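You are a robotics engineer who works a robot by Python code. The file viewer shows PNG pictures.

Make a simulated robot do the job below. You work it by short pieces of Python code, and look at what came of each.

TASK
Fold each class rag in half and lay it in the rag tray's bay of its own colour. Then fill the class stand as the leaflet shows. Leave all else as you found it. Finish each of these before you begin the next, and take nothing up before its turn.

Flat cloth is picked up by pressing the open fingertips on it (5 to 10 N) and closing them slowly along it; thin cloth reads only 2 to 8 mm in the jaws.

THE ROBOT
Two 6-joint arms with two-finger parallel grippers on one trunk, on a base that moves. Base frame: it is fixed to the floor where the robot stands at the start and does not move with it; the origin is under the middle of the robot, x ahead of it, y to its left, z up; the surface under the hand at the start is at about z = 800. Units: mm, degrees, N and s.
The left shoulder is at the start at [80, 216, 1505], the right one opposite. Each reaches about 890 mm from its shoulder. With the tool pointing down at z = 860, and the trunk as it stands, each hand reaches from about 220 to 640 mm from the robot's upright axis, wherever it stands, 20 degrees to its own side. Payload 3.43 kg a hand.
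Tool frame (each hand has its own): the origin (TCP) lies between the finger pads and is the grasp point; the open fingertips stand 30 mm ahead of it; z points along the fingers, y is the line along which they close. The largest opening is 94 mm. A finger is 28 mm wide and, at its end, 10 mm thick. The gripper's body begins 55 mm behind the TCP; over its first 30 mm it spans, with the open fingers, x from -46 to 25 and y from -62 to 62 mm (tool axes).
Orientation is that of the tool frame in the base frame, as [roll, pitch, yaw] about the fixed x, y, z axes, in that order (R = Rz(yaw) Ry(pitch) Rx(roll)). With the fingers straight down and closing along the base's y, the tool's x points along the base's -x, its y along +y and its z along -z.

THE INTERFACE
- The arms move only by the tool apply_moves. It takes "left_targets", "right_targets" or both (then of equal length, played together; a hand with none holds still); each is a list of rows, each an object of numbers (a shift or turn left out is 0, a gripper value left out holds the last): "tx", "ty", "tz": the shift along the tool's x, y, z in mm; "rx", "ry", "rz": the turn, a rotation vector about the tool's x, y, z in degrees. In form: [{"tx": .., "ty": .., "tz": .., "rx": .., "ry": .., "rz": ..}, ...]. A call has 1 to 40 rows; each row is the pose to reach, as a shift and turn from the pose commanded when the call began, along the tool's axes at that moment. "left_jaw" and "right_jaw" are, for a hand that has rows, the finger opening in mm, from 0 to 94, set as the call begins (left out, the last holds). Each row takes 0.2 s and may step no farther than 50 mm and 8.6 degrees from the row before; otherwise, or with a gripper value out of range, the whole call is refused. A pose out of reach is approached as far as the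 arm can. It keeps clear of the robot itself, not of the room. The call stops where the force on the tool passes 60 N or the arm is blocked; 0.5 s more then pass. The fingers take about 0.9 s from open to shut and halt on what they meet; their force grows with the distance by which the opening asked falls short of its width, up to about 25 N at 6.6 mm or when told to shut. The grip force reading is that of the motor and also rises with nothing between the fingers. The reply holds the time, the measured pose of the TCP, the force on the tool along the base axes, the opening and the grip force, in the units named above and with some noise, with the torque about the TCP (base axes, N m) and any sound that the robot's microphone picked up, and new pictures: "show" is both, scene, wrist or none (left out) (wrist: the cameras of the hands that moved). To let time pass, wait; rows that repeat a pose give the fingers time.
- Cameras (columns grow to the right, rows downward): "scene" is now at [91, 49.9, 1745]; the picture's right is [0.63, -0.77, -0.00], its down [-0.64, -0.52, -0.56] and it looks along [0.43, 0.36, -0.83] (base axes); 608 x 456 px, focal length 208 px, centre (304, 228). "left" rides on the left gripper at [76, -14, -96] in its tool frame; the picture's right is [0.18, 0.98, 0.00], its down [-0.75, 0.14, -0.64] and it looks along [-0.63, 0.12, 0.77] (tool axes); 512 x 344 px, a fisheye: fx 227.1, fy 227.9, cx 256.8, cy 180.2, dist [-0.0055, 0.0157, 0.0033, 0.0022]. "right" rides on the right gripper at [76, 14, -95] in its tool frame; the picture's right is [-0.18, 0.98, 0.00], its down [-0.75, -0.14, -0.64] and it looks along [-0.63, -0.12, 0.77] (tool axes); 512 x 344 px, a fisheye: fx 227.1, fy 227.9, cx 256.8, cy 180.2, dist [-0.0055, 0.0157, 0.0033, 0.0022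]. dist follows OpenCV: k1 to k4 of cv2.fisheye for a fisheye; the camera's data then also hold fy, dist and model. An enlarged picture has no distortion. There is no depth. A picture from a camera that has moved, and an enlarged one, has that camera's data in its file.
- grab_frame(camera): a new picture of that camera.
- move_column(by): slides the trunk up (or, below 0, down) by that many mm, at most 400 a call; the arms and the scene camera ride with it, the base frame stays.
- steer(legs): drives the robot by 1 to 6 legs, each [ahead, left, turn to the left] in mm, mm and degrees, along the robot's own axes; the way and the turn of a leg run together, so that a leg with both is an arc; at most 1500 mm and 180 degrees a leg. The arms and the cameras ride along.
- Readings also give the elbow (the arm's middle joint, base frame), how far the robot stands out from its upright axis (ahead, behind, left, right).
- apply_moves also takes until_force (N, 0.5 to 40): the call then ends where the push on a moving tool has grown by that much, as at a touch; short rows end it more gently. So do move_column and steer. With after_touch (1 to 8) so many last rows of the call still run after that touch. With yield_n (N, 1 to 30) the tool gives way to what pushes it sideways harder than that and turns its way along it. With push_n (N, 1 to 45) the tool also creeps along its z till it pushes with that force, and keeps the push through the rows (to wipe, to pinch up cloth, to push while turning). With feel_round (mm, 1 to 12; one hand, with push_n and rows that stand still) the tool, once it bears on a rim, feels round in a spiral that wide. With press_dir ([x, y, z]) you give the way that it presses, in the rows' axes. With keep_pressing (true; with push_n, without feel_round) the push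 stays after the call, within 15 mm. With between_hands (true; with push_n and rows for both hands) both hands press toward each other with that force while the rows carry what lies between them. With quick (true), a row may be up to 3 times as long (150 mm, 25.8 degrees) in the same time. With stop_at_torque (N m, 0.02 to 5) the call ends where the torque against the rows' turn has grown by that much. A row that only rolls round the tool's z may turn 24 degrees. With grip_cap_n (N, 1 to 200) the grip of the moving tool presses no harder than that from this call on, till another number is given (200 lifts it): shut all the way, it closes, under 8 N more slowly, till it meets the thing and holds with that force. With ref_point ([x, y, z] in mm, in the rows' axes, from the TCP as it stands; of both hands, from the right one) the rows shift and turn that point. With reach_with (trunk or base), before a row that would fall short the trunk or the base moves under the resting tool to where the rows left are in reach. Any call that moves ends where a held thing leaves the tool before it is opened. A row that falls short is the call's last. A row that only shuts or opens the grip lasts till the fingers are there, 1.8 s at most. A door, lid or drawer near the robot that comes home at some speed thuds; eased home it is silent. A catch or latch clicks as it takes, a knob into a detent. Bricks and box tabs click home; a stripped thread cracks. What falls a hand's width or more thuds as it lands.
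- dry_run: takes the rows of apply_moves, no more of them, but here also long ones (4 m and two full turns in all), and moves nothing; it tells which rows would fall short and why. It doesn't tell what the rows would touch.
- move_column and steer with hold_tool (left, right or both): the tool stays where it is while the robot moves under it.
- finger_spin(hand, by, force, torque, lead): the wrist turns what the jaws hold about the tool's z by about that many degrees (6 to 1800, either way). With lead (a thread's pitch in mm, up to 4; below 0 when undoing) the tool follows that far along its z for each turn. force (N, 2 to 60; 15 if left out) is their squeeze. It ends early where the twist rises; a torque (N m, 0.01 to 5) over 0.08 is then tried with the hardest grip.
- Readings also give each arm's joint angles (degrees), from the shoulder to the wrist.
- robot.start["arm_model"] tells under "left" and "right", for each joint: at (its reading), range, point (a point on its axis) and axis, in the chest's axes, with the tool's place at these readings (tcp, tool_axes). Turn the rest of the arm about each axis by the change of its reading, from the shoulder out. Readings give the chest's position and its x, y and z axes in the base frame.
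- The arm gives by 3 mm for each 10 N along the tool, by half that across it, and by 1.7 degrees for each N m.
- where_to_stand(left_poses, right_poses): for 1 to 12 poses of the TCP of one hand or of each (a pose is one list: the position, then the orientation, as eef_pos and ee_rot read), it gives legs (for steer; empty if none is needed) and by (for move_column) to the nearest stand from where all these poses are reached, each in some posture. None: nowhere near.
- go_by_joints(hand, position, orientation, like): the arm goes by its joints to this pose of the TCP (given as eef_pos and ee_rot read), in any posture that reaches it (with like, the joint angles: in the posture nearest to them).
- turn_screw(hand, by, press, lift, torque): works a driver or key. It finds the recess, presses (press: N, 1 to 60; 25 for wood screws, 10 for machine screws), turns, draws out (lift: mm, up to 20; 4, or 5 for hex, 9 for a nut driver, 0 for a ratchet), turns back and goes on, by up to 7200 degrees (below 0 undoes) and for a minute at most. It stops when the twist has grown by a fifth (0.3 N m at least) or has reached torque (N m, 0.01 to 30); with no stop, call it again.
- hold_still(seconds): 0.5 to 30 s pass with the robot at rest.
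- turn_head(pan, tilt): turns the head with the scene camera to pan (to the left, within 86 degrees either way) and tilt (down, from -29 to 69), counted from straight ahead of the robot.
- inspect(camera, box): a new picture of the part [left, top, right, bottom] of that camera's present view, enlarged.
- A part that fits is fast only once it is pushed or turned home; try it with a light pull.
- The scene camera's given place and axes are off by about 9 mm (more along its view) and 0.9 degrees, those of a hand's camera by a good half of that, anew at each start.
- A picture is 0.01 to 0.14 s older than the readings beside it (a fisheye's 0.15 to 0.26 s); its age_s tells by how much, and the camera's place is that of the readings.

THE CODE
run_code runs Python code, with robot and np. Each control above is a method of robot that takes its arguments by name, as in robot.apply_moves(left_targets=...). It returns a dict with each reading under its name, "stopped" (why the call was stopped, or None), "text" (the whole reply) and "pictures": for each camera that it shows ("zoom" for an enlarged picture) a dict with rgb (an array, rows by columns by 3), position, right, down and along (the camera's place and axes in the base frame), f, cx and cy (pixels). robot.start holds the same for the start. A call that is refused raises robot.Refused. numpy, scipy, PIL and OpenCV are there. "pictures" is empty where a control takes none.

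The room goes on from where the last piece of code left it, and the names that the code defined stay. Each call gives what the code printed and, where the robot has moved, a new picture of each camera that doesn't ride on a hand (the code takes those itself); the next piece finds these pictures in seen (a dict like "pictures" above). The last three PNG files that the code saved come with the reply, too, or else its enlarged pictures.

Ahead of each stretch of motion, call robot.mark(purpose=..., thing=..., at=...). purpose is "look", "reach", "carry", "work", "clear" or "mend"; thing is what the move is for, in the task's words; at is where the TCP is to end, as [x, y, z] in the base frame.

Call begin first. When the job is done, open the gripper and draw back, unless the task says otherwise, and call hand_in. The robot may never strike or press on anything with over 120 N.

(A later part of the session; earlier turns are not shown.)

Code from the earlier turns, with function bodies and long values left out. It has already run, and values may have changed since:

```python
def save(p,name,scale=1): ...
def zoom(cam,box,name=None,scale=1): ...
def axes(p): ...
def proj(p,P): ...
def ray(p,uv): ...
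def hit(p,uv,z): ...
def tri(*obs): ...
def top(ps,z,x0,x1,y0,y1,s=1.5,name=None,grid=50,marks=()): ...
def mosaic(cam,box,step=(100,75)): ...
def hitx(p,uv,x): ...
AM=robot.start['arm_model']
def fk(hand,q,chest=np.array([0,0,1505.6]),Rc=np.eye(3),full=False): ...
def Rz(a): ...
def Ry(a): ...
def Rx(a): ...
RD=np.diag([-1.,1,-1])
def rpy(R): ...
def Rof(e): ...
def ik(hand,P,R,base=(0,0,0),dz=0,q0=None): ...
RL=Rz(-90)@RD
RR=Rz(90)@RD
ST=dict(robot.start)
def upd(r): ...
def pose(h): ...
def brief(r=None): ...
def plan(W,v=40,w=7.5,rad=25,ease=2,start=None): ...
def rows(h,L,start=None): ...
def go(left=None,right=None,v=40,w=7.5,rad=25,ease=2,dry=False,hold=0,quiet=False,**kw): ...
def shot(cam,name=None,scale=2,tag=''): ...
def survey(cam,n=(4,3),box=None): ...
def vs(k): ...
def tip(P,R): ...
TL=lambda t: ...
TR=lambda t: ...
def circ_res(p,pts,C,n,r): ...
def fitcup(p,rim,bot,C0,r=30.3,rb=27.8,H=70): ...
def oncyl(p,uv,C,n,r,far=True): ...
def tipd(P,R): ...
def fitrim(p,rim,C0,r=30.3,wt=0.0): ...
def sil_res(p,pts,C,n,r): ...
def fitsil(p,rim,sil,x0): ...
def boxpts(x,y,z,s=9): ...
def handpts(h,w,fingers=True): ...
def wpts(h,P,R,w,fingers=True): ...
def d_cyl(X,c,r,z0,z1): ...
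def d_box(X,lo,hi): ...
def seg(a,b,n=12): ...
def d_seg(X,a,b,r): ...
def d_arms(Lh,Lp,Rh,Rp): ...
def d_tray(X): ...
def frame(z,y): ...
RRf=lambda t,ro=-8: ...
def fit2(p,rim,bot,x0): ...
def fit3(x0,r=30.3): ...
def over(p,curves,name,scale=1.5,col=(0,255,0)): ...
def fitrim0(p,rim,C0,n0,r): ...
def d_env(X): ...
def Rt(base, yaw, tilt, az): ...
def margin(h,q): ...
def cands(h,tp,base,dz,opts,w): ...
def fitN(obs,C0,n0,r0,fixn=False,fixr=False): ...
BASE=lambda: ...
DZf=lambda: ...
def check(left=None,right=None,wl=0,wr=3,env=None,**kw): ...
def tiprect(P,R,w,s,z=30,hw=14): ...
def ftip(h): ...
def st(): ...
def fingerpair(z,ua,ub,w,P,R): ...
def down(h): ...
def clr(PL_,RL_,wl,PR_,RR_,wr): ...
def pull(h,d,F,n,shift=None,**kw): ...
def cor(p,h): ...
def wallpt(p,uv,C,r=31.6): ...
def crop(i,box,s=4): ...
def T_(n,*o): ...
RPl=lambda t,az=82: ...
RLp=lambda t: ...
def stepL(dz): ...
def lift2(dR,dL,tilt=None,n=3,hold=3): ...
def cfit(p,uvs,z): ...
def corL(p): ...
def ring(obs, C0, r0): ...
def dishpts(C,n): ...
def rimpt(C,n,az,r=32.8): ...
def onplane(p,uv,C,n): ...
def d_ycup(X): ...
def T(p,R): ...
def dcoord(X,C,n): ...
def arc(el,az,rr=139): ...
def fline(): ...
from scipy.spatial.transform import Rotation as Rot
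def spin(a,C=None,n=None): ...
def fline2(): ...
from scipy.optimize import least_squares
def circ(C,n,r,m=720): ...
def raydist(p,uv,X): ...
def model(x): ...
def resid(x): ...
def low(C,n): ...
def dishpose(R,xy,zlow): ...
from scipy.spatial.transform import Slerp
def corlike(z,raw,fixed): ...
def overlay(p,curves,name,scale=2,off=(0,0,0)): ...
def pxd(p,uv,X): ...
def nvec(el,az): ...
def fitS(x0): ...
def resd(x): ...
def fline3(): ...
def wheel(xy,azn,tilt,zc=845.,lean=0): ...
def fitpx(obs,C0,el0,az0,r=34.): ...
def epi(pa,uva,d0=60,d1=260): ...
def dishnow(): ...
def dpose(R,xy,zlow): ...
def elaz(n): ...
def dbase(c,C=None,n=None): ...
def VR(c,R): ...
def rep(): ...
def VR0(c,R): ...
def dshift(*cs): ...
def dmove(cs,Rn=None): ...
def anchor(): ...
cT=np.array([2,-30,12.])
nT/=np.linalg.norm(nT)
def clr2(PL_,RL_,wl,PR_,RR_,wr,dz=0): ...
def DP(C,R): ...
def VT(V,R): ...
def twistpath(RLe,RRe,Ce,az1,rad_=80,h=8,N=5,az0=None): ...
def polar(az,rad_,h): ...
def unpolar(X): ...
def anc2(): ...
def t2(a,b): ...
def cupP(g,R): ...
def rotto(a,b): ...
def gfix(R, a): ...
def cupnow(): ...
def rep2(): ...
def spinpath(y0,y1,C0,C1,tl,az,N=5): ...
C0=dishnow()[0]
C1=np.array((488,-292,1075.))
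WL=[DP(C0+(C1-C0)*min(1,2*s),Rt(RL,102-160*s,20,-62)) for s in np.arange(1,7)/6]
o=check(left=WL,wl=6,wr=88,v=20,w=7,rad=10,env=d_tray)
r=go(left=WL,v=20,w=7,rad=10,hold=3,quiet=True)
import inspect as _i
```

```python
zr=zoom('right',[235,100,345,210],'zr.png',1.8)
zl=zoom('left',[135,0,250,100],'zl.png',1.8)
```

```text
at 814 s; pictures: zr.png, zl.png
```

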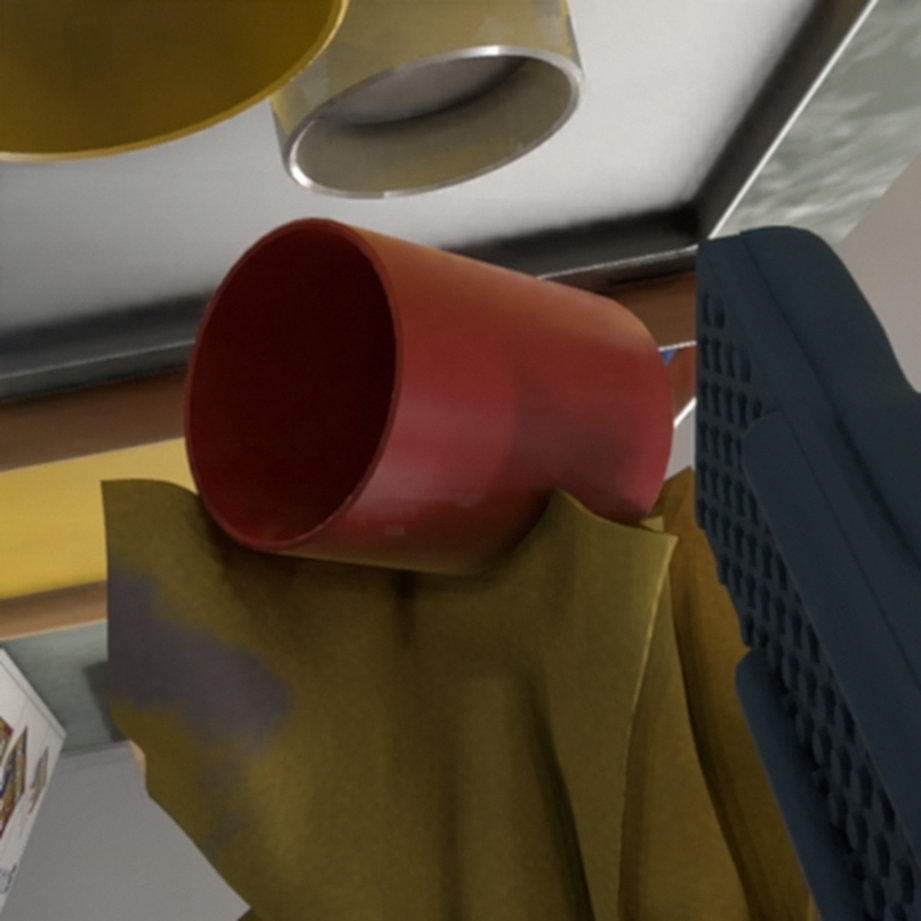

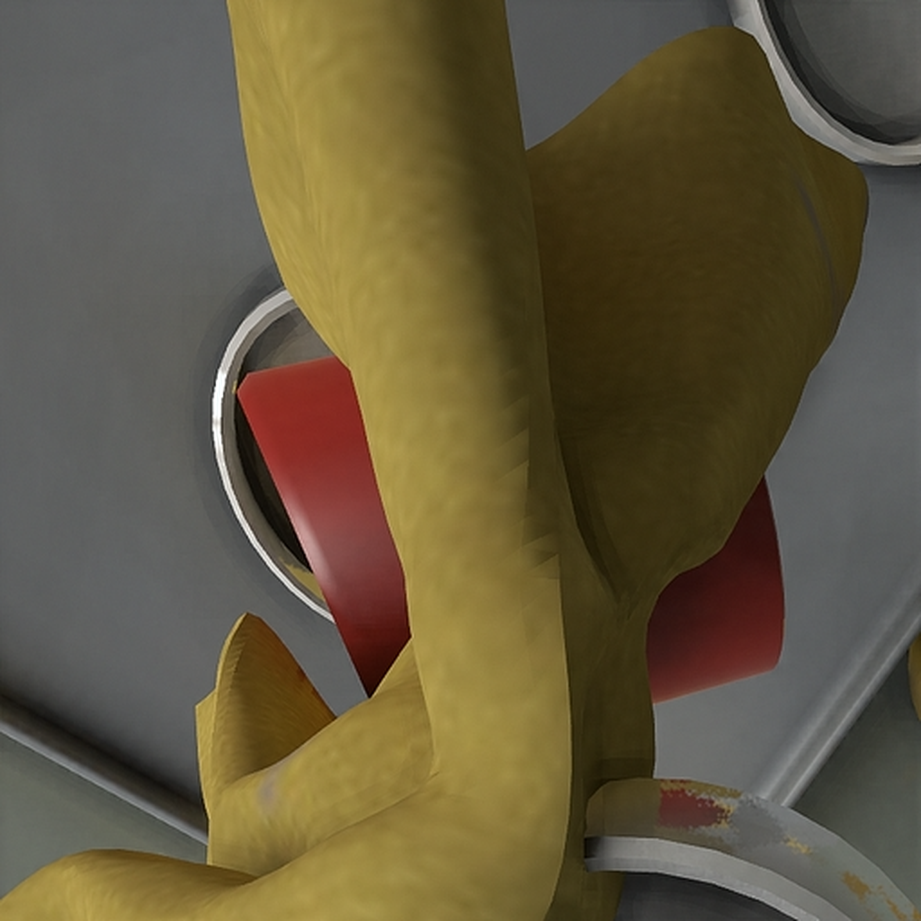

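```python
zrc=cor(zr,'right'); zlc=cor(zl,'left')
mr=np.array([(185,415),(215,300),(310,218),(370,250),(402,350),(375,480),(275,553),(205,505)])/1.8
br_=np.array([(610,300),(655,345),(672,420),(655,505)])/1.8
ml=np.array([(765,478),(783,570),(780,660)])/1.8
bl_=np.array([(238,392),(300,530),(370,695)])/1.8
def fitcup(obsM,obsB,x0,r=31.5,H=80):
    def f(x):
        n=nvec(x[3],x[4]); M=circ(x[:3],n,r,120); B=circ(x[:3]-H*n,n,r-1,120)
        return np.r_[np.concatenate([pxd(p,u,M) for p,u in obsM]+[pxd(p,u,B) for p,u in obsB]),0.01*(x-x0)]
    s=least_squares(f,x0,diff_step=1e-4); return s.x,np.abs(s.fun).max()
x,e=fitcup([(zrc,mr),(zlc,ml)],[(zrc,br_),(zlc,bl_)],np.array([520,-300,900,0,320.]))
print(x,e, nvec(x[3],x[4]))
print(fitpx([(zrc,mr)],np.array([520,-300,900.]),0,320,31.5))
print(dishnow())
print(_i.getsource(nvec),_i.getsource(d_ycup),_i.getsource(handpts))
print(ST['left_joint angles'],ST['right_joint angles'])
```

```text
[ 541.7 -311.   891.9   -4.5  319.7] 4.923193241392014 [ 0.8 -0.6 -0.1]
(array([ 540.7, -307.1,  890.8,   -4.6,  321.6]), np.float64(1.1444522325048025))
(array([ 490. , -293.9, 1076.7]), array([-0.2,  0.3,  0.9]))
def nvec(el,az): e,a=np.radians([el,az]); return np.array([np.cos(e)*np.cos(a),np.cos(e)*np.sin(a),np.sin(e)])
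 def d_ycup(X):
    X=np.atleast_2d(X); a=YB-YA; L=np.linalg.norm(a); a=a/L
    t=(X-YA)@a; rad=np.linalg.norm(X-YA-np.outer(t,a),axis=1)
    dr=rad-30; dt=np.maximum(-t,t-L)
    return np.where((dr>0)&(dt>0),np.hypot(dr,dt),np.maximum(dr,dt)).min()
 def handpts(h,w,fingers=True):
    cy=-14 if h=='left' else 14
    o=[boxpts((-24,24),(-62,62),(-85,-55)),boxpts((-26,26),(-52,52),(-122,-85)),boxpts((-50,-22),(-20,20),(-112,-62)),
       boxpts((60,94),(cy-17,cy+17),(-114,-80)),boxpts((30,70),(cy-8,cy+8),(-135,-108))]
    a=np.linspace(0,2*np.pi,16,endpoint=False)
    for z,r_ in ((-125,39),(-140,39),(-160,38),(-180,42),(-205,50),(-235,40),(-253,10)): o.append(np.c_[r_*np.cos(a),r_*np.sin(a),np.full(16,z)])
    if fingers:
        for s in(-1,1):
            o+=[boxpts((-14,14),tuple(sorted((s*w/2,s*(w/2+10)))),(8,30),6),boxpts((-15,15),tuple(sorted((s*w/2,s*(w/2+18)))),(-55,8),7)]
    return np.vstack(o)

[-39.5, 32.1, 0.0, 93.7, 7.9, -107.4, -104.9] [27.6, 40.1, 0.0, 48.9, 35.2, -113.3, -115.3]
at 814 s; pictures: none, as the robot has not moved
```

```python
def ikq(h,P,R,q0=None):
    q,e,_=ik(h,P,R,base=BASE(),dz=DZf(),q0=np.array(ST[h+'_joint angles']) if q0 is None else q0); return q.round(),round(float(e),1)
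print([ (j['range']) for j in robot.start['arm_model']['left']['joints']] if 'joints' in robot.start['arm_model']['left'] else robot.start['arm_model']['left'].keys())
for C in [(470,-290,1120),(450,-320,1120),(440,-350,1120),(450,-300,1160)]:
  for (yw,tl,az) in [(-105,30,-105),(-105,45,-105),(-115,40,-100),(-120,40,-120),(-130,45,-130)]:
    print(C,(yw,tl,az),ikq('left',*DP(C,Rt(RL,yw,tl,az))))
print()
for M in [(480,-330,930),(450,-360,930),(450,-360,970)]:
  for az in (45,60,75,90):
    print(M,az,[(tl,)+ikq('right',np.array(M,float),Rt(RR,az-90,tl,az))[1:]+(ikq('right',np.array(M,float),Rt(RR,az-90,tl,az))[0][[3,5,6]].tolist(),) for tl in (20,70,80,90)])
```

```text
dict_keys(['at', 'range', 'point', 'axis', 'slides', 'tcp', 'tool_axes'])
(470, -290, 1120) (-105, 30, -105) (array([ -34.,   33.,    0.,   97.,   32., -115., -143.]), 8.3)
(470, -290, 1120) (-105, 45, -105) (array([ -28.,   29.,    0.,  100.,   47., -108., -143.]), 0.0)
(470, -290, 1120) (-115, 40, -100) (array([ -31.,   28.,    0.,  103.,   40., -110., -153.]), 0.0)
(470, -290, 1120) (-120, 40, -120) (array([ -30.,   34.,    0.,   91.,   46., -115., -155.]), 11.9)
(470, -290, 1120) (-130, 45, -130) (array([ -29.,   36.,    0.,   84.,   53., -115., -164.]), 25.9)
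(450, -320, 1120) (-105, 30, -105) (array([ -38.,   34.,    0.,   97.,   31., -115., -140.]), 0.2)
(450, -320, 1120) (-105, 45, -105) (array([ -33.,   29.,    0.,  100.,   45., -106., -140.]), 0.0)
(450, -320, 1120) (-115, 40, -100) (array([ -35.,   28.,    0.,  103.,   38., -108., -150.]), 0.0)
(450, -320, 1120) (-120, 40, -120) (array([ -34.,   35.,    0.,   92.,   45., -115., -152.]), 1.2)
(450, -320, 1120) (-130, 45, -130) (array([ -32.,   36.,    0.,   85.,   52., -115., -161.]), 13.5)
(440, -350, 1120) (-105, 30, -105) (array([ -42.,   35.,    0.,   95.,   29., -113., -138.]), 0.0)
(440, -350, 1120) (-105, 45, -105) (array([ -36.,   30.,    0.,   98.,   43., -104., -139.]), 0.0)
(440, -350, 1120) (-115, 40, -100) (array([ -39.,   30.,    0.,  101.,   36., -105., -149.]), 0.0)
(440, -350, 1120) (-120, 40, -120) (array([ -37.,   36.,    0.,   90.,   44., -113., -151.]), 0.0)
(440, -350, 1120) (-130, 45, -130) (array([ -35.,   38.,    0.,   83.,   51., -115., -159.]), 0.0)
(450, -300, 1160) (-105, 30, -105) (array([ -36.,   34.,    0.,  101.,   33., -115., -139.]), 29.9)
(450, -300, 1160) (-105, 45, -105) (array([ -31.,   31.,    0.,  105.,   47., -112., -136.]), 0.0)
(450, -300, 1160) (-115, 40, -100) (array([ -33.,   31.,    0.,  108.,   40., -114., -147.]), 0.0)
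(450, -300, 1160) (-120, 40, -120) (array([ -32.,   35.,    0.,   96.,   48., -115., -149.]), 28.7)
(450, -300, 1160) (-130, 45, -130) (array([ -31.,   36.,    0.,   90.,   56., -115., -157.]), 39.9)

(480, -330, 930) 45 [(20, 0.0, [108.0, -94.0, -44.0]), (70, 0.0, [97.0, -66.0, -85.0]), (80, 0.0, [90.0, -66.0, -97.0]), (90, 0.0, [81.0, -69.0, -108.0])]
(480, -330, 930) 60 [(20, 0.0, [105.0, -98.0, -60.0]), (70, 0.0, [89.0, -82.0, -91.0]), (80, 0.0, [82.0, -83.0, -99.0]), (90, 0.0, [73.0, -86.0, -107.0])]
(480, -330, 930) 75 [(20, 0.0, [102.0, -103.0, -75.0]), (70, 0.0, [80.0, -96.0, -98.0]), (80, 0.0, [71.0, -97.0, -103.0]), (90, 0.0, [61.0, -99.0, -110.0])]
(480, -330, 930) 90 [(20, 0.0, [99.0, -107.0, -89.0]), (70, 0.0, [69.0, -107.0, -105.0]), (80, 0.0, [59.0, -109.0, -110.0]), (90, 0.0, [45.0, -111.0, -116.0])]
(450, -360, 930) 45 [(20, 0.0, [113.0, -96.0, -49.0]), (70, 0.0, [99.0, -74.0, -89.0]), (80, 0.0, [92.0, -75.0, -98.0]), (90, 0.0, [83.0, -77.0, -108.0])]
(450, -360, 930) 60 [(20, 0.0, [110.0, -100.0, -65.0]), (70, 0.0, [92.0, -89.0, -94.0]), (80, 0.0, [84.0, -90.0, -100.0]), (90, 0.0, [75.0, -93.0, -107.0])]
(450, -360, 930) 75 [(20, 0.0, [107.0, -105.0, -79.0]), (70, 0.0, [83.0, -102.0, -99.0]), (80, 0.0, [74.0, -103.0, -104.0]), (90, 0.0, [64.0, -105.0, -110.0])]
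(450, -360, 930) 90 [(20, 0.0, [103.0, -110.0, -93.0]), (70, 0.0, [73.0, -112.0, -106.0]), (80, 0.0, [63.0, -114.0, -110.0]), (90, 5.1, [50.0, -115.0, -115.0])]
(450, -360, 970) 45 [(20, 0.0, [118.0, -103.0, -47.0]), (70, 0.0, [107.0, -76.0, -82.0]), (80, 0.0, [100.0, -76.0, -91.0]), (90, 0.0, [93.0, -77.0, -100.0])]
(450, -360, 970) 60 [(20, 0.0, [115.0, -107.0, -62.0]), (70, 0.0, [100.0, -92.0, -87.0]), (80, 0.0, [93.0, -92.0, -93.0]), (90, 0.0, [85.0, -93.0, -99.0])]
(450, -360, 970) 75 [(20, 0.0, [112.0, -112.0, -76.0]), (70, 0.0, [91.0, -105.0, -92.0]), (80, 0.0, [84.0, -105.0, -96.0]), (90, 0.0, [75.0, -106.0, -101.0])]
(450, -360, 970) 90 [(20, 5.1, [109.0, -115.0, -90.0]), (70, 2.4, [82.0, -115.0, -99.0]), (80, 6.2, [73.0, -115.0, -101.0]), (90, 12.8, [65.0, -115.0, -104.0])]
at 814 s; pictures: none, as the robot has not moved
```

```python
C0,_n=dishnow()
RLa=Rt(RL,-115,42,-105); Ca=np.array([472,-285,1125.])
RRa=Rt(RR,-10,86,80)
R0=pose('left')[1]; sl=Slerp([0,1],Rot.from_matrix([R0,RLa]))
Lp=[DP(C0+(Ca-C0)*s,sl(s).as_matrix()) for s in (0.33,0.66,1)]
P0r,R0r=pose('right'); sr=Slerp([0,1],Rot.from_matrix([R0r,RRa])); t0=ftip('right'); t1=np.array([462,-455,940.])
Rp=[T(t0+(t1-t0)*s+np.array([0,-25,15])*np.sin(np.pi*s),sr(s).as_matrix()) for s in (0.33,0.66,1)]
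o=check(Lp,Rp,5,88,v=14,w=4.5,rad=25)
assert o[:,3:].min()>-1 and o[:,2].min()>12 and o[:,1].min()>15
robot.mark(purpose='mend',thing='red cup caught on the yellow rag',at=[float(x) for x in Rp[-1][0]])
r=go(Lp,Rp,v=14,w=4.5,rad=25,hold=2)
pr=shot('right','r.png',2); pl=shot('left','l.png',2)
```

```text
rows 15 min envL,envR,arms,-ikL,-ikR [205.  52. 153.  -0. -20.] at [ 0 14  0  0 14]
Traceback (most recent call last):
  File "code456", line 9, in <module>
    assert o[:,3:].min()>-1 and o[:,2].min()>12 and o[:,1].min()>15
           ^^^^^^^^^^^^^^^^^^^^^^^^^^^^^^^^^^^^^^^^^^^^^^^^^^^^^^^^
AssertionError
at 814 s; pictures: none, as the robot has not moved
```

```python
RLa=Rt(RL,-124,44,-108); Ca=np.array([470,-285,1122.])
RRa=Rt(RR,-22,86,68)
R0=pose('left')[1]; sl=Slerp([0,1],Rot.from_matrix([R0,RLa]))
Lp=[DP(C0+(Ca-C0)*s,sl(s).as_matrix()) for s in (0.33,0.66,1)]
P0r,R0r=pose('right'); sr=Slerp([0,1],Rot.from_matrix([R0r,RRa])); t0=ftip('right'); t1=np.array([440,-435,936.])
Rp=[T(t0+(t1-t0)*s+np.array([0,-15,12])*np.sin(np.pi*s),sr(s).as_matrix()) for s in (0.33,0.66,1)]
o=check(Lp,Rp,5,88,v=14,w=4.5,rad=25)
assert o[:,3:].min()>-1 and o[:,2].min()>12 and o[:,1].min()>15
robot.mark(purpose='mend',thing='red cup caught on the yellow rag',at=[float(x) for x in Rp[-1][0]])
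r=go(Lp,Rp,v=14,w=4.5,rad=25,hold=2)
pr=shot('right','r.png',2); pl=shot('left','l.png',2)
```

```text
rows 17 min envL,envR,arms,-ikL,-ikR [204.  58. 153.  -0.  -4.] at [ 0 12  0 12  6]
Traceback (most recent call last):
  File "code457", line 8, in <module>
    assert o[:,3:].min()>-1 and o[:,2].min()>12 and o[:,1].min()>15
           ^^^^^^^^^^^^^^^^^^^^^^^^^^^^^^^^^^^^^^^^^^^^^^^^^^^^^^^^
AssertionError
at 814 s; pictures: none, as the robot has not moved
```

```python
Rp=[T(t0+(t1-t0)*s+np.array([0,8,0])*np.sin(np.pi*s),sr(s).as_matrix()) for s in (0.33,0.66,1)]
o=check(Lp,Rp,5,88,v=14,w=4.5,rad=25)
assert o[:,3:].min()>-1 and o[:,2].min()>12 and o[:,1].min()>15
robot.mark(purpose='mend',thing='red cup caught on the yellow rag',at=[float(x) for x in Rp[-1][0]])
r=go(Lp,Rp,v=14,w=4.5,rad=25,hold=2)
pr=shot('right','r.png',2); pl=shot('left','l.png',2)
```

```text
rows 17 min envL,envR,arms,-ikL,-ikR [204.  45. 153.  -0.  -0.] at [ 0  9  0 12 16]
t 817.7 stopped: None chest [   0.  -150.1 1422.2]
  left [ 455.5 -291.6 1150.2] [137.1 -11.  -29.7] F [-0.6 -0.2 -1.1] w 5.6 g 23.4 q [ -28.   29.  101.   48. -112. -160.]
  right [ 427.6 -463.   938.7] [-174.3   85.9 -106.2] F [0.2 0.2 0.7] w 87.9 g 0.1 q [  47.   10.   65.   79. -113. -109.]
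  > left joints allow a turn about the tool's z of: [10.0, -330.0]
  > right joints allow a turn about the tool's z of: [280.0, -60.0]
at 818 s; pictures: scene, r.png, l.png
```

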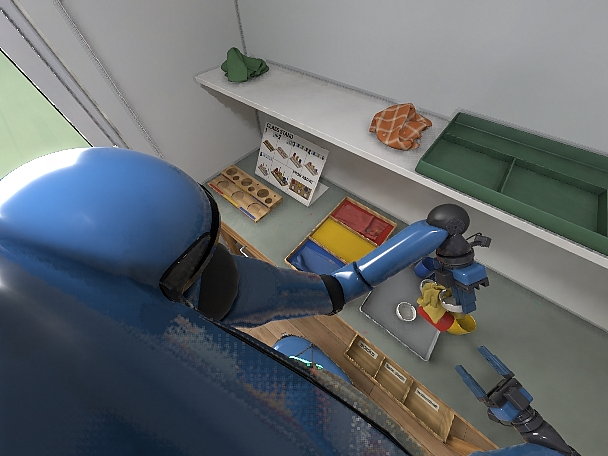

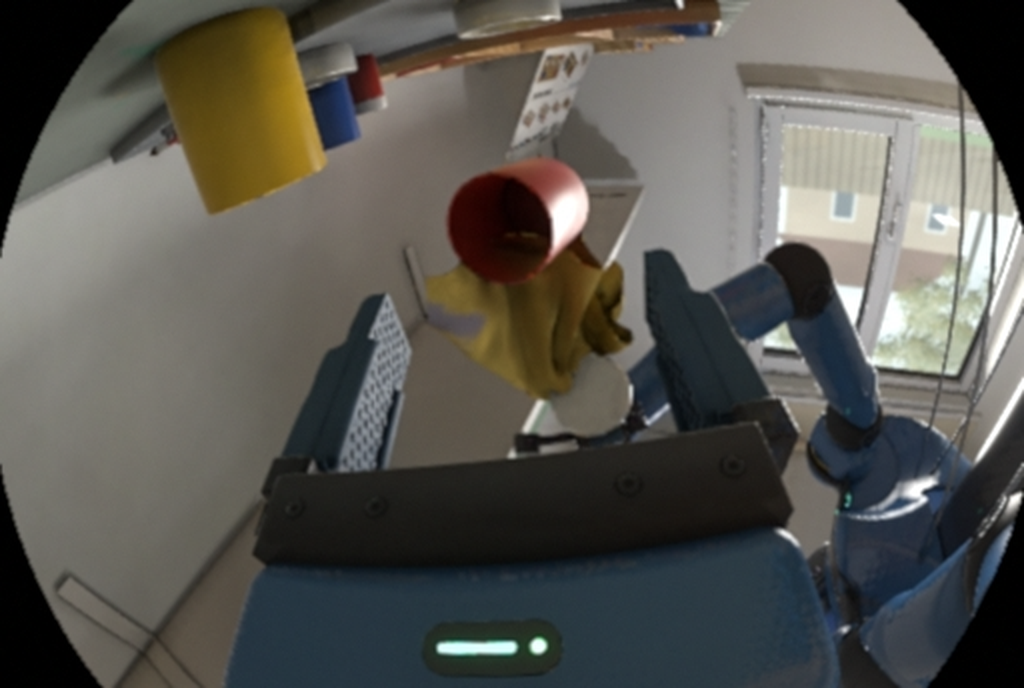

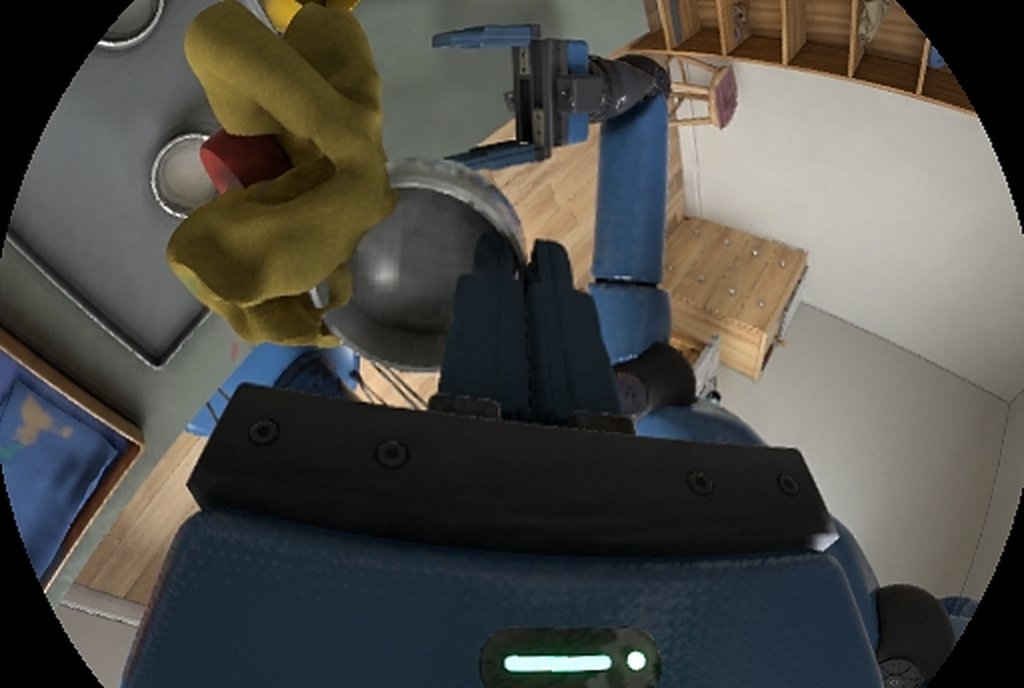

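```python
zr=zoom('right',[210,65,310,165],'zr.png',1.8); zrc=cor(zr,'right')
zl=zoom('left',[75,30,175,130],'zl.png',1.8); zlc=cor(zl,'left')
zs=zoom('scene',[395,270,495,345],'zs.png',1.5)
```

```text
at 818 s; pictures: zr.png, zl.png, zs.png
```

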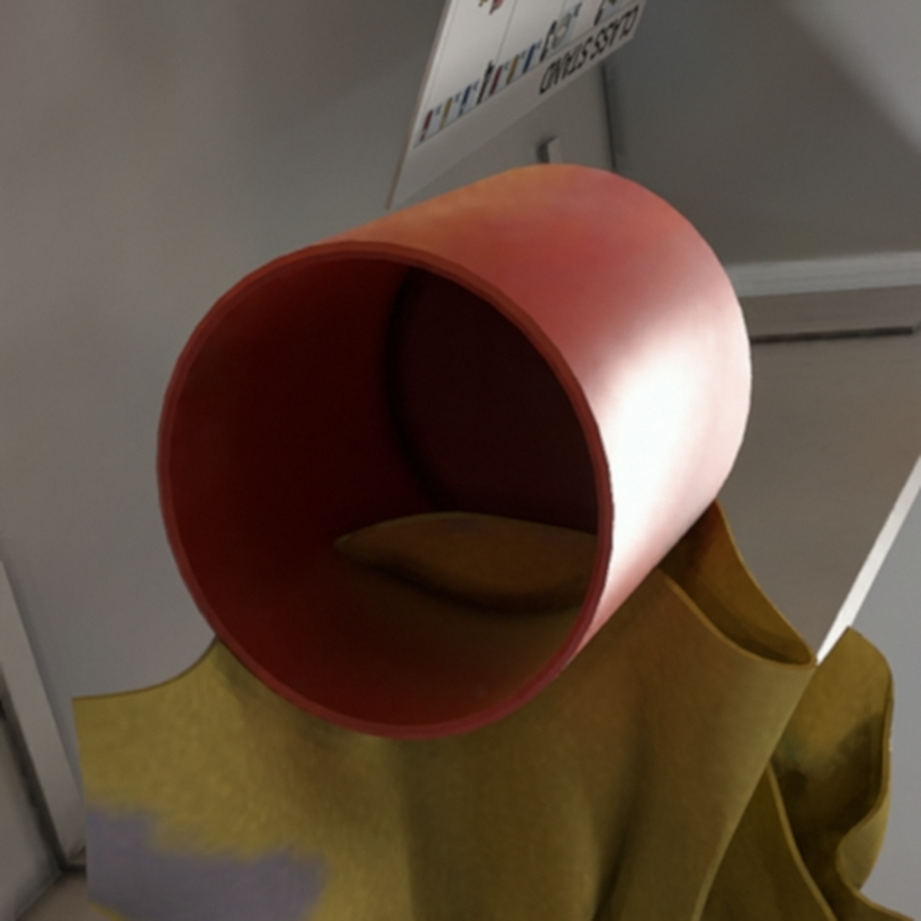

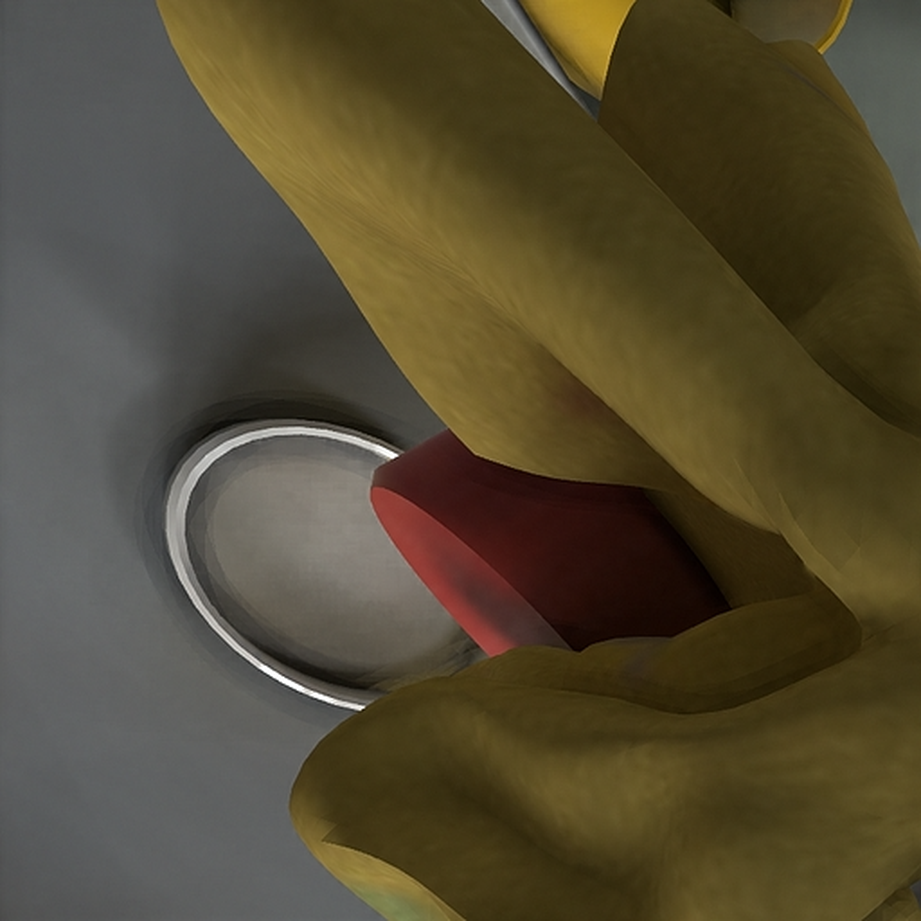

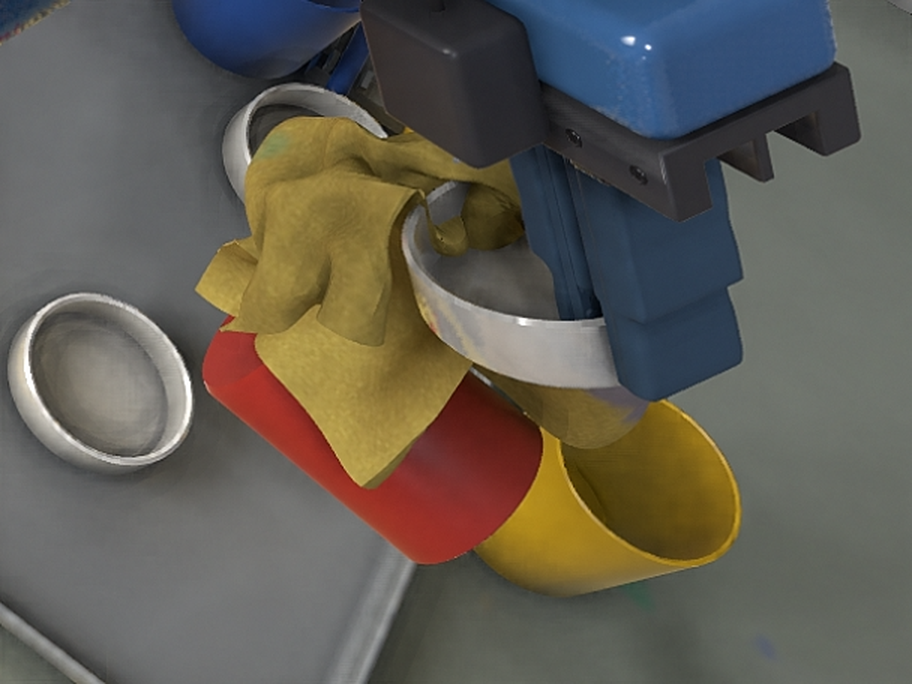

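```python
mr=np.array([(158,460),(195,325),(270,262),(360,241),(470,268),(560,355),(608,470),(600,600),(540,697),(420,740),(290,710),(200,610)])/1.8
br_=np.array([(560,165),(660,195),(730,285),(750,380),(735,470)])/1.8
bl_=np.array([(372,492),(410,560),(487,655),(400,497),(480,555),(570,648)])/1.8
x,e=fitcup([(zrc,mr)],[(zrc,br_),(zlc,bl_)],np.array([480,-340,930,0,275.]))
print(x,e)
x2,e2=fitcup([(zrc,mr)],[(zrc,br_)],np.array([480,-340,930,0,275.]));print(x2,e2)
n=nvec(x[3],x[4]); M=x[:3]
# the vertex inside: ray meets inner cylinder r=26
o_,d_=ray(zrc,np.array([470,560])/1.8) if isinstance(ray(zrc,np.array([470,560])/1.8),tuple) else (np.array(zrc['position']),ray(zrc,np.array([470,560])/1.8))
for t in np.arange(200,330,10):
    X=o_+t*d_/np.linalg.norm(d_); a=(X-M)@n; print(t,X.round(),round(a),round(np.linalg.norm(X-M-a*n)))
```

```text
[ 483.8 -355.2  942.9   -7.3  267.6] 6.161727546093446
[ 466.8 -386.5  931.4    4.9  291.7] 43.9297200721606
200 [ 457. -387.  936.] 33 25
210 [ 461. -378.  940.] 24 22
220 [ 465. -370.  943.] 15 18
230 [ 469. -361.  947.] 6 15
240 [ 473. -353.  951.] -3 13
250 [ 477. -344.  954.] -12 12
260 [ 481. -336.  958.] -21 13
270 [ 485. -327.  961.] -30 15
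280 [ 489. -319.  965.] -39 18
290 [ 493. -310.  969.] -48 21
300 [ 497. -302.  972.] -57 25
310 [ 501. -294.  976.] -66 28
320 [ 505. -285.  979.] -75 32
at 818 s; pictures: none, as the robot has not moved
```

```python
def fitcup2(obsM,obsB,x0,H=80):
    def f(x):
        n=nvec(x[3],x[4]); M=circ(x[:3],n,x[5],120); B=circ(x[:3]-H*n,n,x[6],120)
        return np.r_[np.concatenate([pxd(p,u,M) for p,u in obsM]+[pxd(p,u,B) for p,u in obsB]),0.01*(x[:5]-x0[:5]),1.0*(x[5]-x0[5]),0.3*(x[6]-x0[6])]
    s=least_squares(f,x0,diff_step=1e-4); return s.x,np.abs(s.fun).max()
xx,e=fitcup2([(zrc,mr)],[(zrc,br_),(zlc,bl_)],np.r_[x,31.5,31]);print(xx,e)
print(fitpx([(zrc,mr)],x[:3],x[3],x[4],31.5))
n=nvec(xx[3],xx[4]); M=xx[:3]
cv=[(circ(M,n,xx[5],80),'white'),(circ(M-80*n,n,xx[6],80),'cyan')]
overlay(zrc,cv,'o1.png',1.5); overlay(zlc,cv,'o2.png',1.5)
```

```text
[ 483.2 -355.6  942.3   -7.5  267.1   30.6   30.2] 2.7669557948768086
(array([ 485.8, -350.7,  944.2,   -7.9,  269.1]), np.float64(1.7419183373921492))
at 818 s; pictures: o1.png, o2.png
```

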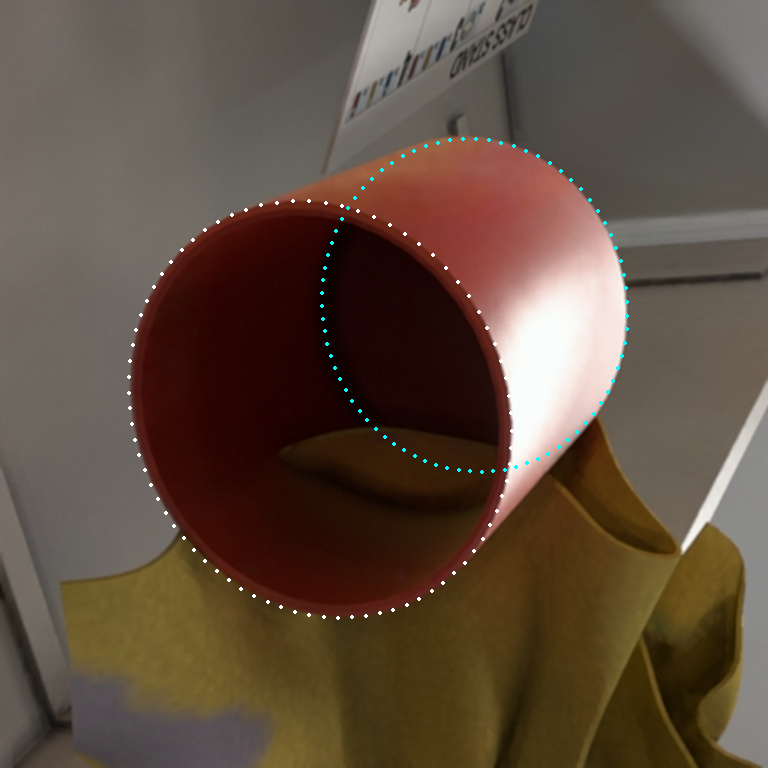

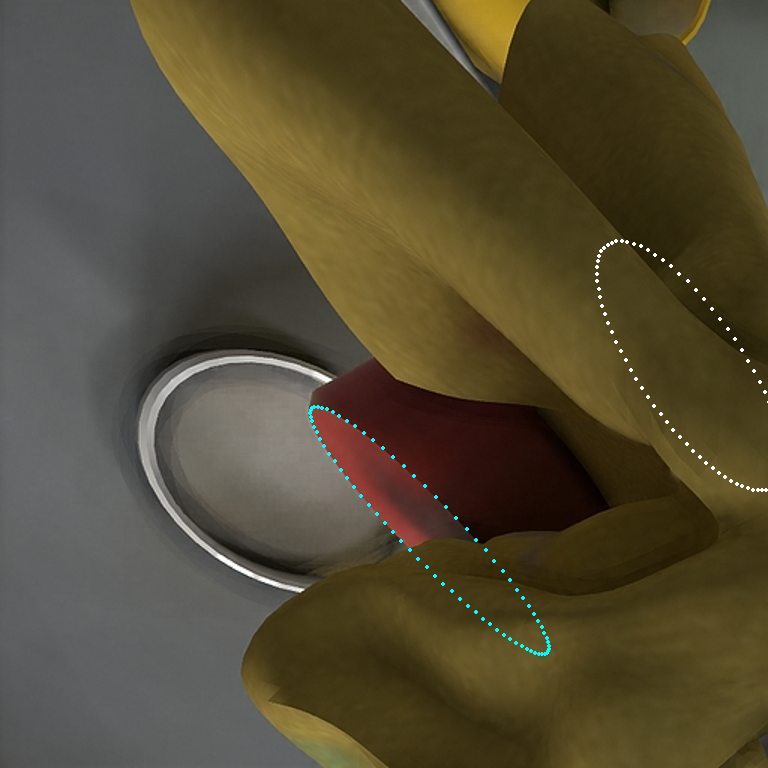

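```python
M=np.array([484,-354,943.]); n=nvec(-7.6,267.5)
up=np.array([0,0,1.])-n*n[2]; up/=np.linalg.norm(up)
Rg=Rt(RD,-2.5,92,87.5); print(Rg.round(2))
Pg=M+4*n-30*up
print('grasp',Pg,ikq('right',Pg,Rg),'pre',ikq('right',Pg+34*n,Rg),ikq('right',Pg+34*n+[-8,0,0],Rt(RD,-12,90,78)))
C,nd=dishnow(); PL,RLn=pose('left')
gdir=RLn@np.array([0,-1.,0]); G=C+27*gdir-15*nd; V=M-56*n+26*up
print('G',G,'V',V,np.linalg.norm(G-V),elaz((G-V)/np.linalg.norm(G-V)))
def dishpts(P,R):
    C=P+R@cT; n=R@nT; return np.vstack([circ(C,n,34,40),circ(C-21*n,n,34,40)])
from scipy.spatial import cKDTree
def ddish(PL,RL_,PR,RR_,wr): return cKDTree(wpts('right',PR,RR_,wr)).query(dishpts(PL,RL_))[0].min()
VTl=Rg.T@(V-Pg); GTl=RLn.T@(G-PL); print(VTl,GTl)
Lr=np.linalg.norm(G-V)
for Vz in (915,890):
 for lean,laz in ((22,90),(26,90),(26,70)):
  for (yw,tl,az) in [(-124,44,-108),(-115,60,-100)]:
    Vn=np.array([480,-295,Vz]); Gn=Vn+Lr*nvec(90-lean,laz); Rl=Rt(RL,yw,tl,az); Pl=Gn-Rl@GTl
    Rr=Rt(RD,-2.5,0,90); Pr=Vn-Rr@VTl
    print(Vz,lean,laz,tl,clr(Pl,Rl,5,Pr,Rr,5),round(ddish(Pl,Rl,Pr,Rr,5)),ikq('right',Pr,Rr)[0][5])
```

```text
[[-1. -0.  0.]
 [ 0. -0.  1.]
 [-0.  1.  0.]]
grasp [ 484.  -354.   912.7] (array([  26.,   28.,    0.,   27.,   78., -110.,  -37.]), 0.0) pre (array([  30.,   35.,    0.,   12.,   72., -111.,  -45.]), 6.1) (array([  32.,   19.,    0.,   42.,   80., -108.,  -30.]), 0.0)
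G [ 479.  -278.1 1093.2] V [ 486.3 -302.   976.2] 119.65746639406733 [ 78. 107.]
[ 0.  61.6 54.2] [  2.6 -57.   27. ]
915 22 90 44 {'ik': (0, 2), 'elbow': (98, 106), 'env': (222, 83), 'arms': 6, 'zmin': (1050, 939)} 4 -115.0
915 22 90 60 {'ik': (0, 2), 'elbow': (100, 106), 'env': (230, 83), 'arms': 18, 'zmin': (1057, 939)} 17 -115.0
915 26 90 44 {'ik': (0, 2), 'elbow': (99, 106), 'env': (224, 83), 'arms': 13, 'zmin': (1047, 939)} 8 -115.0
915 26 90 60 {'ik': (0, 2), 'elbow': (100, 106), 'env': (232, 83), 'arms': 26, 'zmin': (1053, 939)} 23 -115.0
915 26 70 44 {'ik': (0, 2), 'elbow': (95, 106), 'env': (216, 83), 'arms': 11, 'zmin': (1047, 939)} 7 -115.0
915 26 70 60 {'ik': (0, 2), 'elbow': (96, 106), 'env': (225, 83), 'arms': 23, 'zmin': (1053, 939)} 21 -115.0
890 22 90 44 {'ik': (2, 0), 'elbow': (96, 103), 'env': (203, 70), 'arms': 6, 'zmin': (1025, 914)} 4 -111.0
890 22 90 60 {'ik': (0, 0), 'elbow': (97, 103), 'env': (212, 70), 'arms': 18, 'zmin': (1032, 914)} 17 -111.0
890 26 90 44 {'ik': (5, 0), 'elbow': (97, 103), 'env': (206, 70), 'arms': 13, 'zmin': (1022, 914)} 8 -111.0
890 26 90 60 {'ik': (3, 0), 'elbow': (97, 103), 'env': (214, 70), 'arms': 26, 'zmin': (1028, 914)} 23 -111.0
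890 26 70 44 {'ik': (11, 0), 'elbow': (94, 103), 'env': (197, 70), 'arms': 11, 'zmin': (1022, 914)} 7 -111.0
890 26 70 60 {'ik': (7, 0), 'elbow': (94, 103), 'env': (206, 70), 'arms': 23, 'zmin': (1028, 914)} 21 -111.0
at 818 s; pictures: none, as the robot has not moved
```

```python
Rg=Rt(RD,-8,92,82)
Rpre=Rt(RD,-13,90,77)
tg=Pg+30*Rg[:,2]
P0r,R0r=pose('right'); t0=ftip('right'); t1=Pg+16*n+np.array([-2,0,-1]); sr=Slerp([0,1],Rot.from_matrix([R0r,Rpre]))
Rp=[T(t0+(t1-t0)*s,sr(s).as_matrix()) for s in (0.5,1)]+[(Pg,Rg)]
o=check(None,Rp,5,32,v=14,w=8,rad=10)
assert o[:,3:].min()>-1 and o[:,2].min()>12 and o[:,1].min()>10
robot.mark(purpose='mend',thing='red cup caught on the yellow rag',at=[float(x) for x in Pg])
r=go(None,Rp,v=14,w=8,rad=10,right_jaw=32)
pr=shot('right','r.png',2); zs=zoom('scene',[395,270,495,345],'zs.png',1.5)
```

```text
rows 17 min envL,envR,arms,-ikL,-ikR [266.  11. 179.  -0.  -0.] at [ 0 16 16  0  6]
t 822.0 stopped: None chest [   0.2 -150.1 1422.2]
  left [ 455.7 -291.6 1150. ] [137.1 -11.  -29.7] F [-0.2  0.1 -0.7] w 5.6 g 23.5 q [ -28.   29.  101.   48. -112. -160.]
  right [ 482.6 -353.3  911.8] [ 87.9  -0.2 171.8] F [-0.5  0.3 -1.6] w 32.0 g 0.1 q [  27.   21.   39.   82. -107.  -31.]
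  > right joints allow a turn about the tool's z of: [200.0, -140.0]
at 822 s; pictures: scene, r.png, zs.png
```

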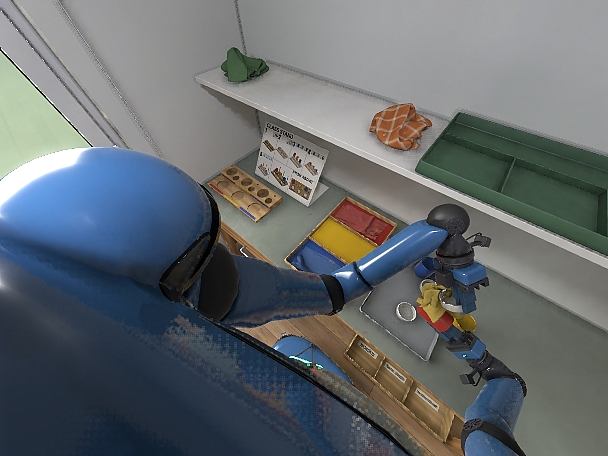

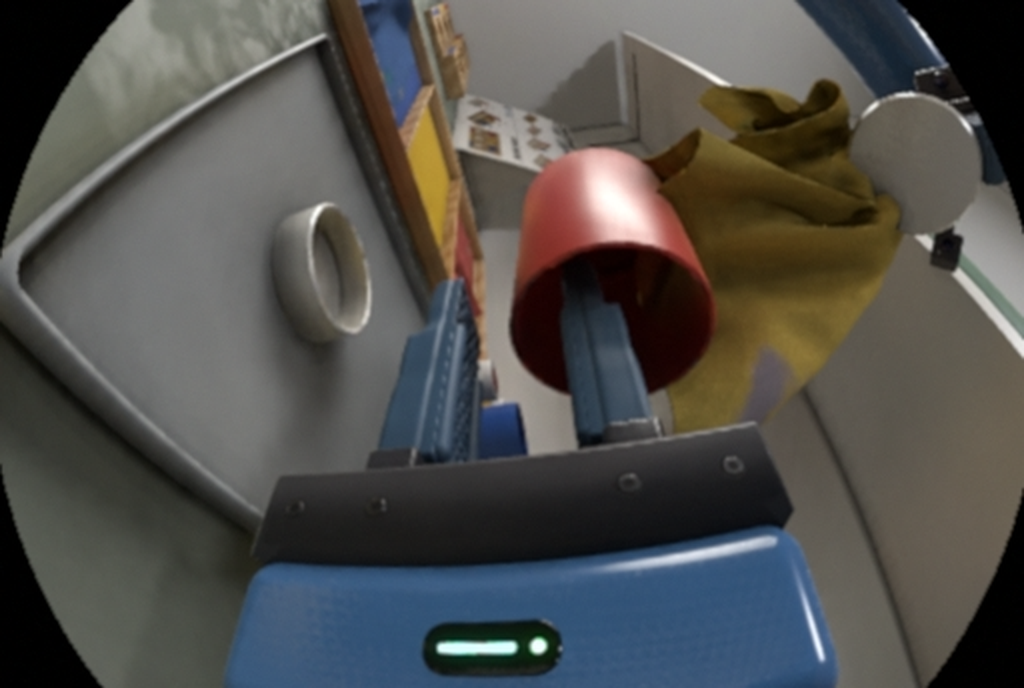

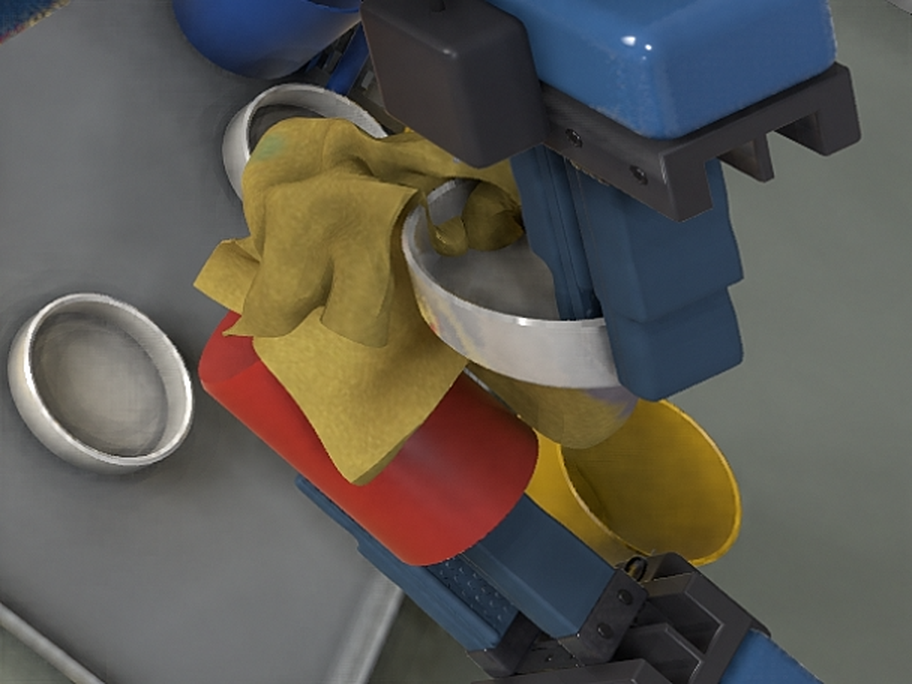

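```python
r=upd(robot.apply_moves(right_targets=[{}],right_jaw=0,grip_cap_n=16)); st(); print(r['right_grip_force'])
zr=zoom('right',[230,50,380,200],'zr.png',1.8); zrc=cor(zr,'right')
```

```text
t 823.6 None | L tip [ 449.  -311.4 1128.6] F [0.3, 0.5, -1.1] w 5.6 | R tip [ 486.5 -323.8  913.1] F [0.5, 0.8, -0.1] w 6.1
15.0
at 824 s; pictures: scene, zr.png
```

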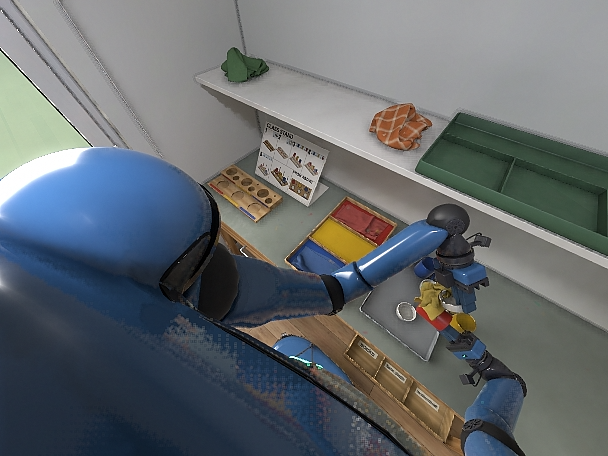

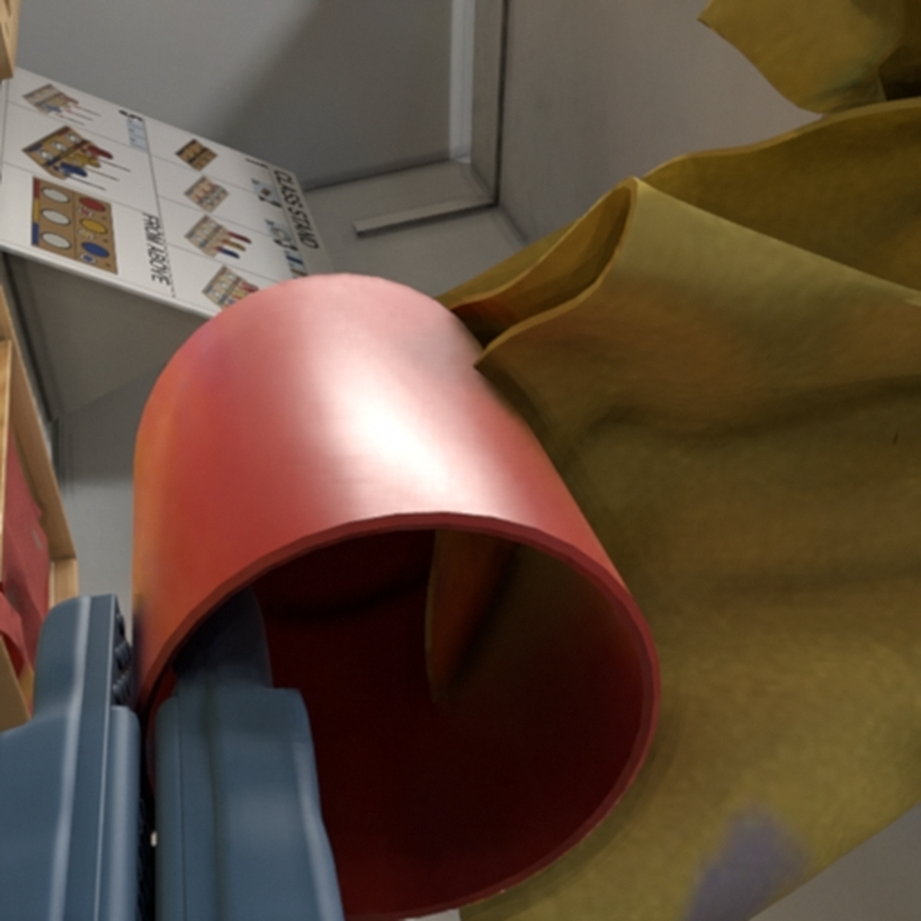

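```python
mr=np.array([(158,680),(220,598),(320,535),(425,512),(540,532),(625,590),(660,690),(630,785),(560,860),(470,905)])/1.8
br_=np.array([(140,430),(190,335),(270,288),(345,274),(420,292)])/1.8
xx,e=fitcup2([(zrc,mr)],[(zrc,br_)],np.r_[M,-2,265,31,31]);print(xx,e)
PR,RRn=pose('right'); n=nvec(xx[3],xx[4]); M=xx[:3]
mT=RRn.T@(M-PR); aT=RRn.T@n; print('mT',mT,'aT',aT.round(3))
up=np.array([0,0,1.])-n*n[2]; up/=np.linalg.norm(up)
V=M-56*n+26*up; VTl=RRn.T@(V-PR); print(V,VTl,np.linalg.norm(G-V))
```

```text
[ 489.1 -343.7  939.8   -2.1  262.8   30.9   32.4] 1.2184679515701018
mT [-5.3 27.4 11.7] aT [-0.  0. -1.]
[ 496.  -289.1  967.8] [-4.2 53.4 67.7] 127.03499249139858
at 824 s; pictures: none, as the robot has not moved
```

```python
VTl=np.array([-3,54,66.]); mT=np.array([-4,28,12.])
PL,RLn=pose('left'); PR,RRn=pose('right'); G0=PL+RLn@GTl; V0=PR+RRn@VTl
L0=np.linalg.norm(G0-V0); u0=(G0-V0)/L0; print(L0,elaz(u0))
Vn=np.array([472,-312,897.]); u1=nvec(66,86)
Rl1=Rt(RL,-115,60,-100); Rr1=Rt(RD,-6,0,90)
sl=Slerp([0,1],Rot.from_matrix([RLn,Rl1])); sr=Slerp([0,1],Rot.from_matrix([RRn,Rr1]))
Lp=[];Rp=[]
for s in np.arange(1,7)/6:
    sa=min(1,s*1.3); u=u0+(u1-u0)*sa; u/=np.linalg.norm(u); Vs=V0+(Vn-V0)*s; Gs=Vs+(L0-3*min(1,3*s))*u
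    Rl=sl(sa).as_matrix(); Rr=sr(s).as_matrix(); Lp.append((Gs-Rl@GTl,Rl)); Rp.append((Vs-Rr@VTl,Rr))
print([round(ddish(*a,*b,5)) for a,b in zip(Lp,Rp)])
o=check(Lp,Rp,5,6,v=12,w=6,rad=6)
assert o[:,3:].min()>-1 and o[:,2].min()>12 and o[:,1].min()>8
robot.mark(purpose='mend',thing='red cup caught on the yellow rag',at=[float(x) for x in Rp[-1][0]])
r=go(Lp,Rp,v=12,w=6,rad=6)
pr=shot('right','r.png',2); pl=shot('left','l.png',2)
```

```text
126.42864103846868 [ 81. 141.]
[151, 129, 106, 82, 50, 12]
rows 18 min envL,envR,arms,-ikL,-ikR [213.  14.  15.  -0.  -0.] at [17  0 17 14 17]
t 827.5 stopped: None chest [   0.  -149.9 1422.2]
  left [ 458.3 -263.1 1069.2] [120.8 -13.  -17.6] F [-0.1  0.  -1.1] w 5.6 g 23.0 q [ -21.   15.   98.   58.  -93. -170.]
  right [ 464.2 -365.9  962.1] [-180.     0.   174.1] F [-0.1  0.1 -0.3] w 6.1 g 15.2 q [   0.    7.  108.   -0. -115.    6.]
  > left joints allow a turn about the tool's z of: [0.0, -340.0]
  > right joints allow a turn about the tool's z of: [160.0, -170.0]
at 828 s; pictures: scene, r.png, l.png
```

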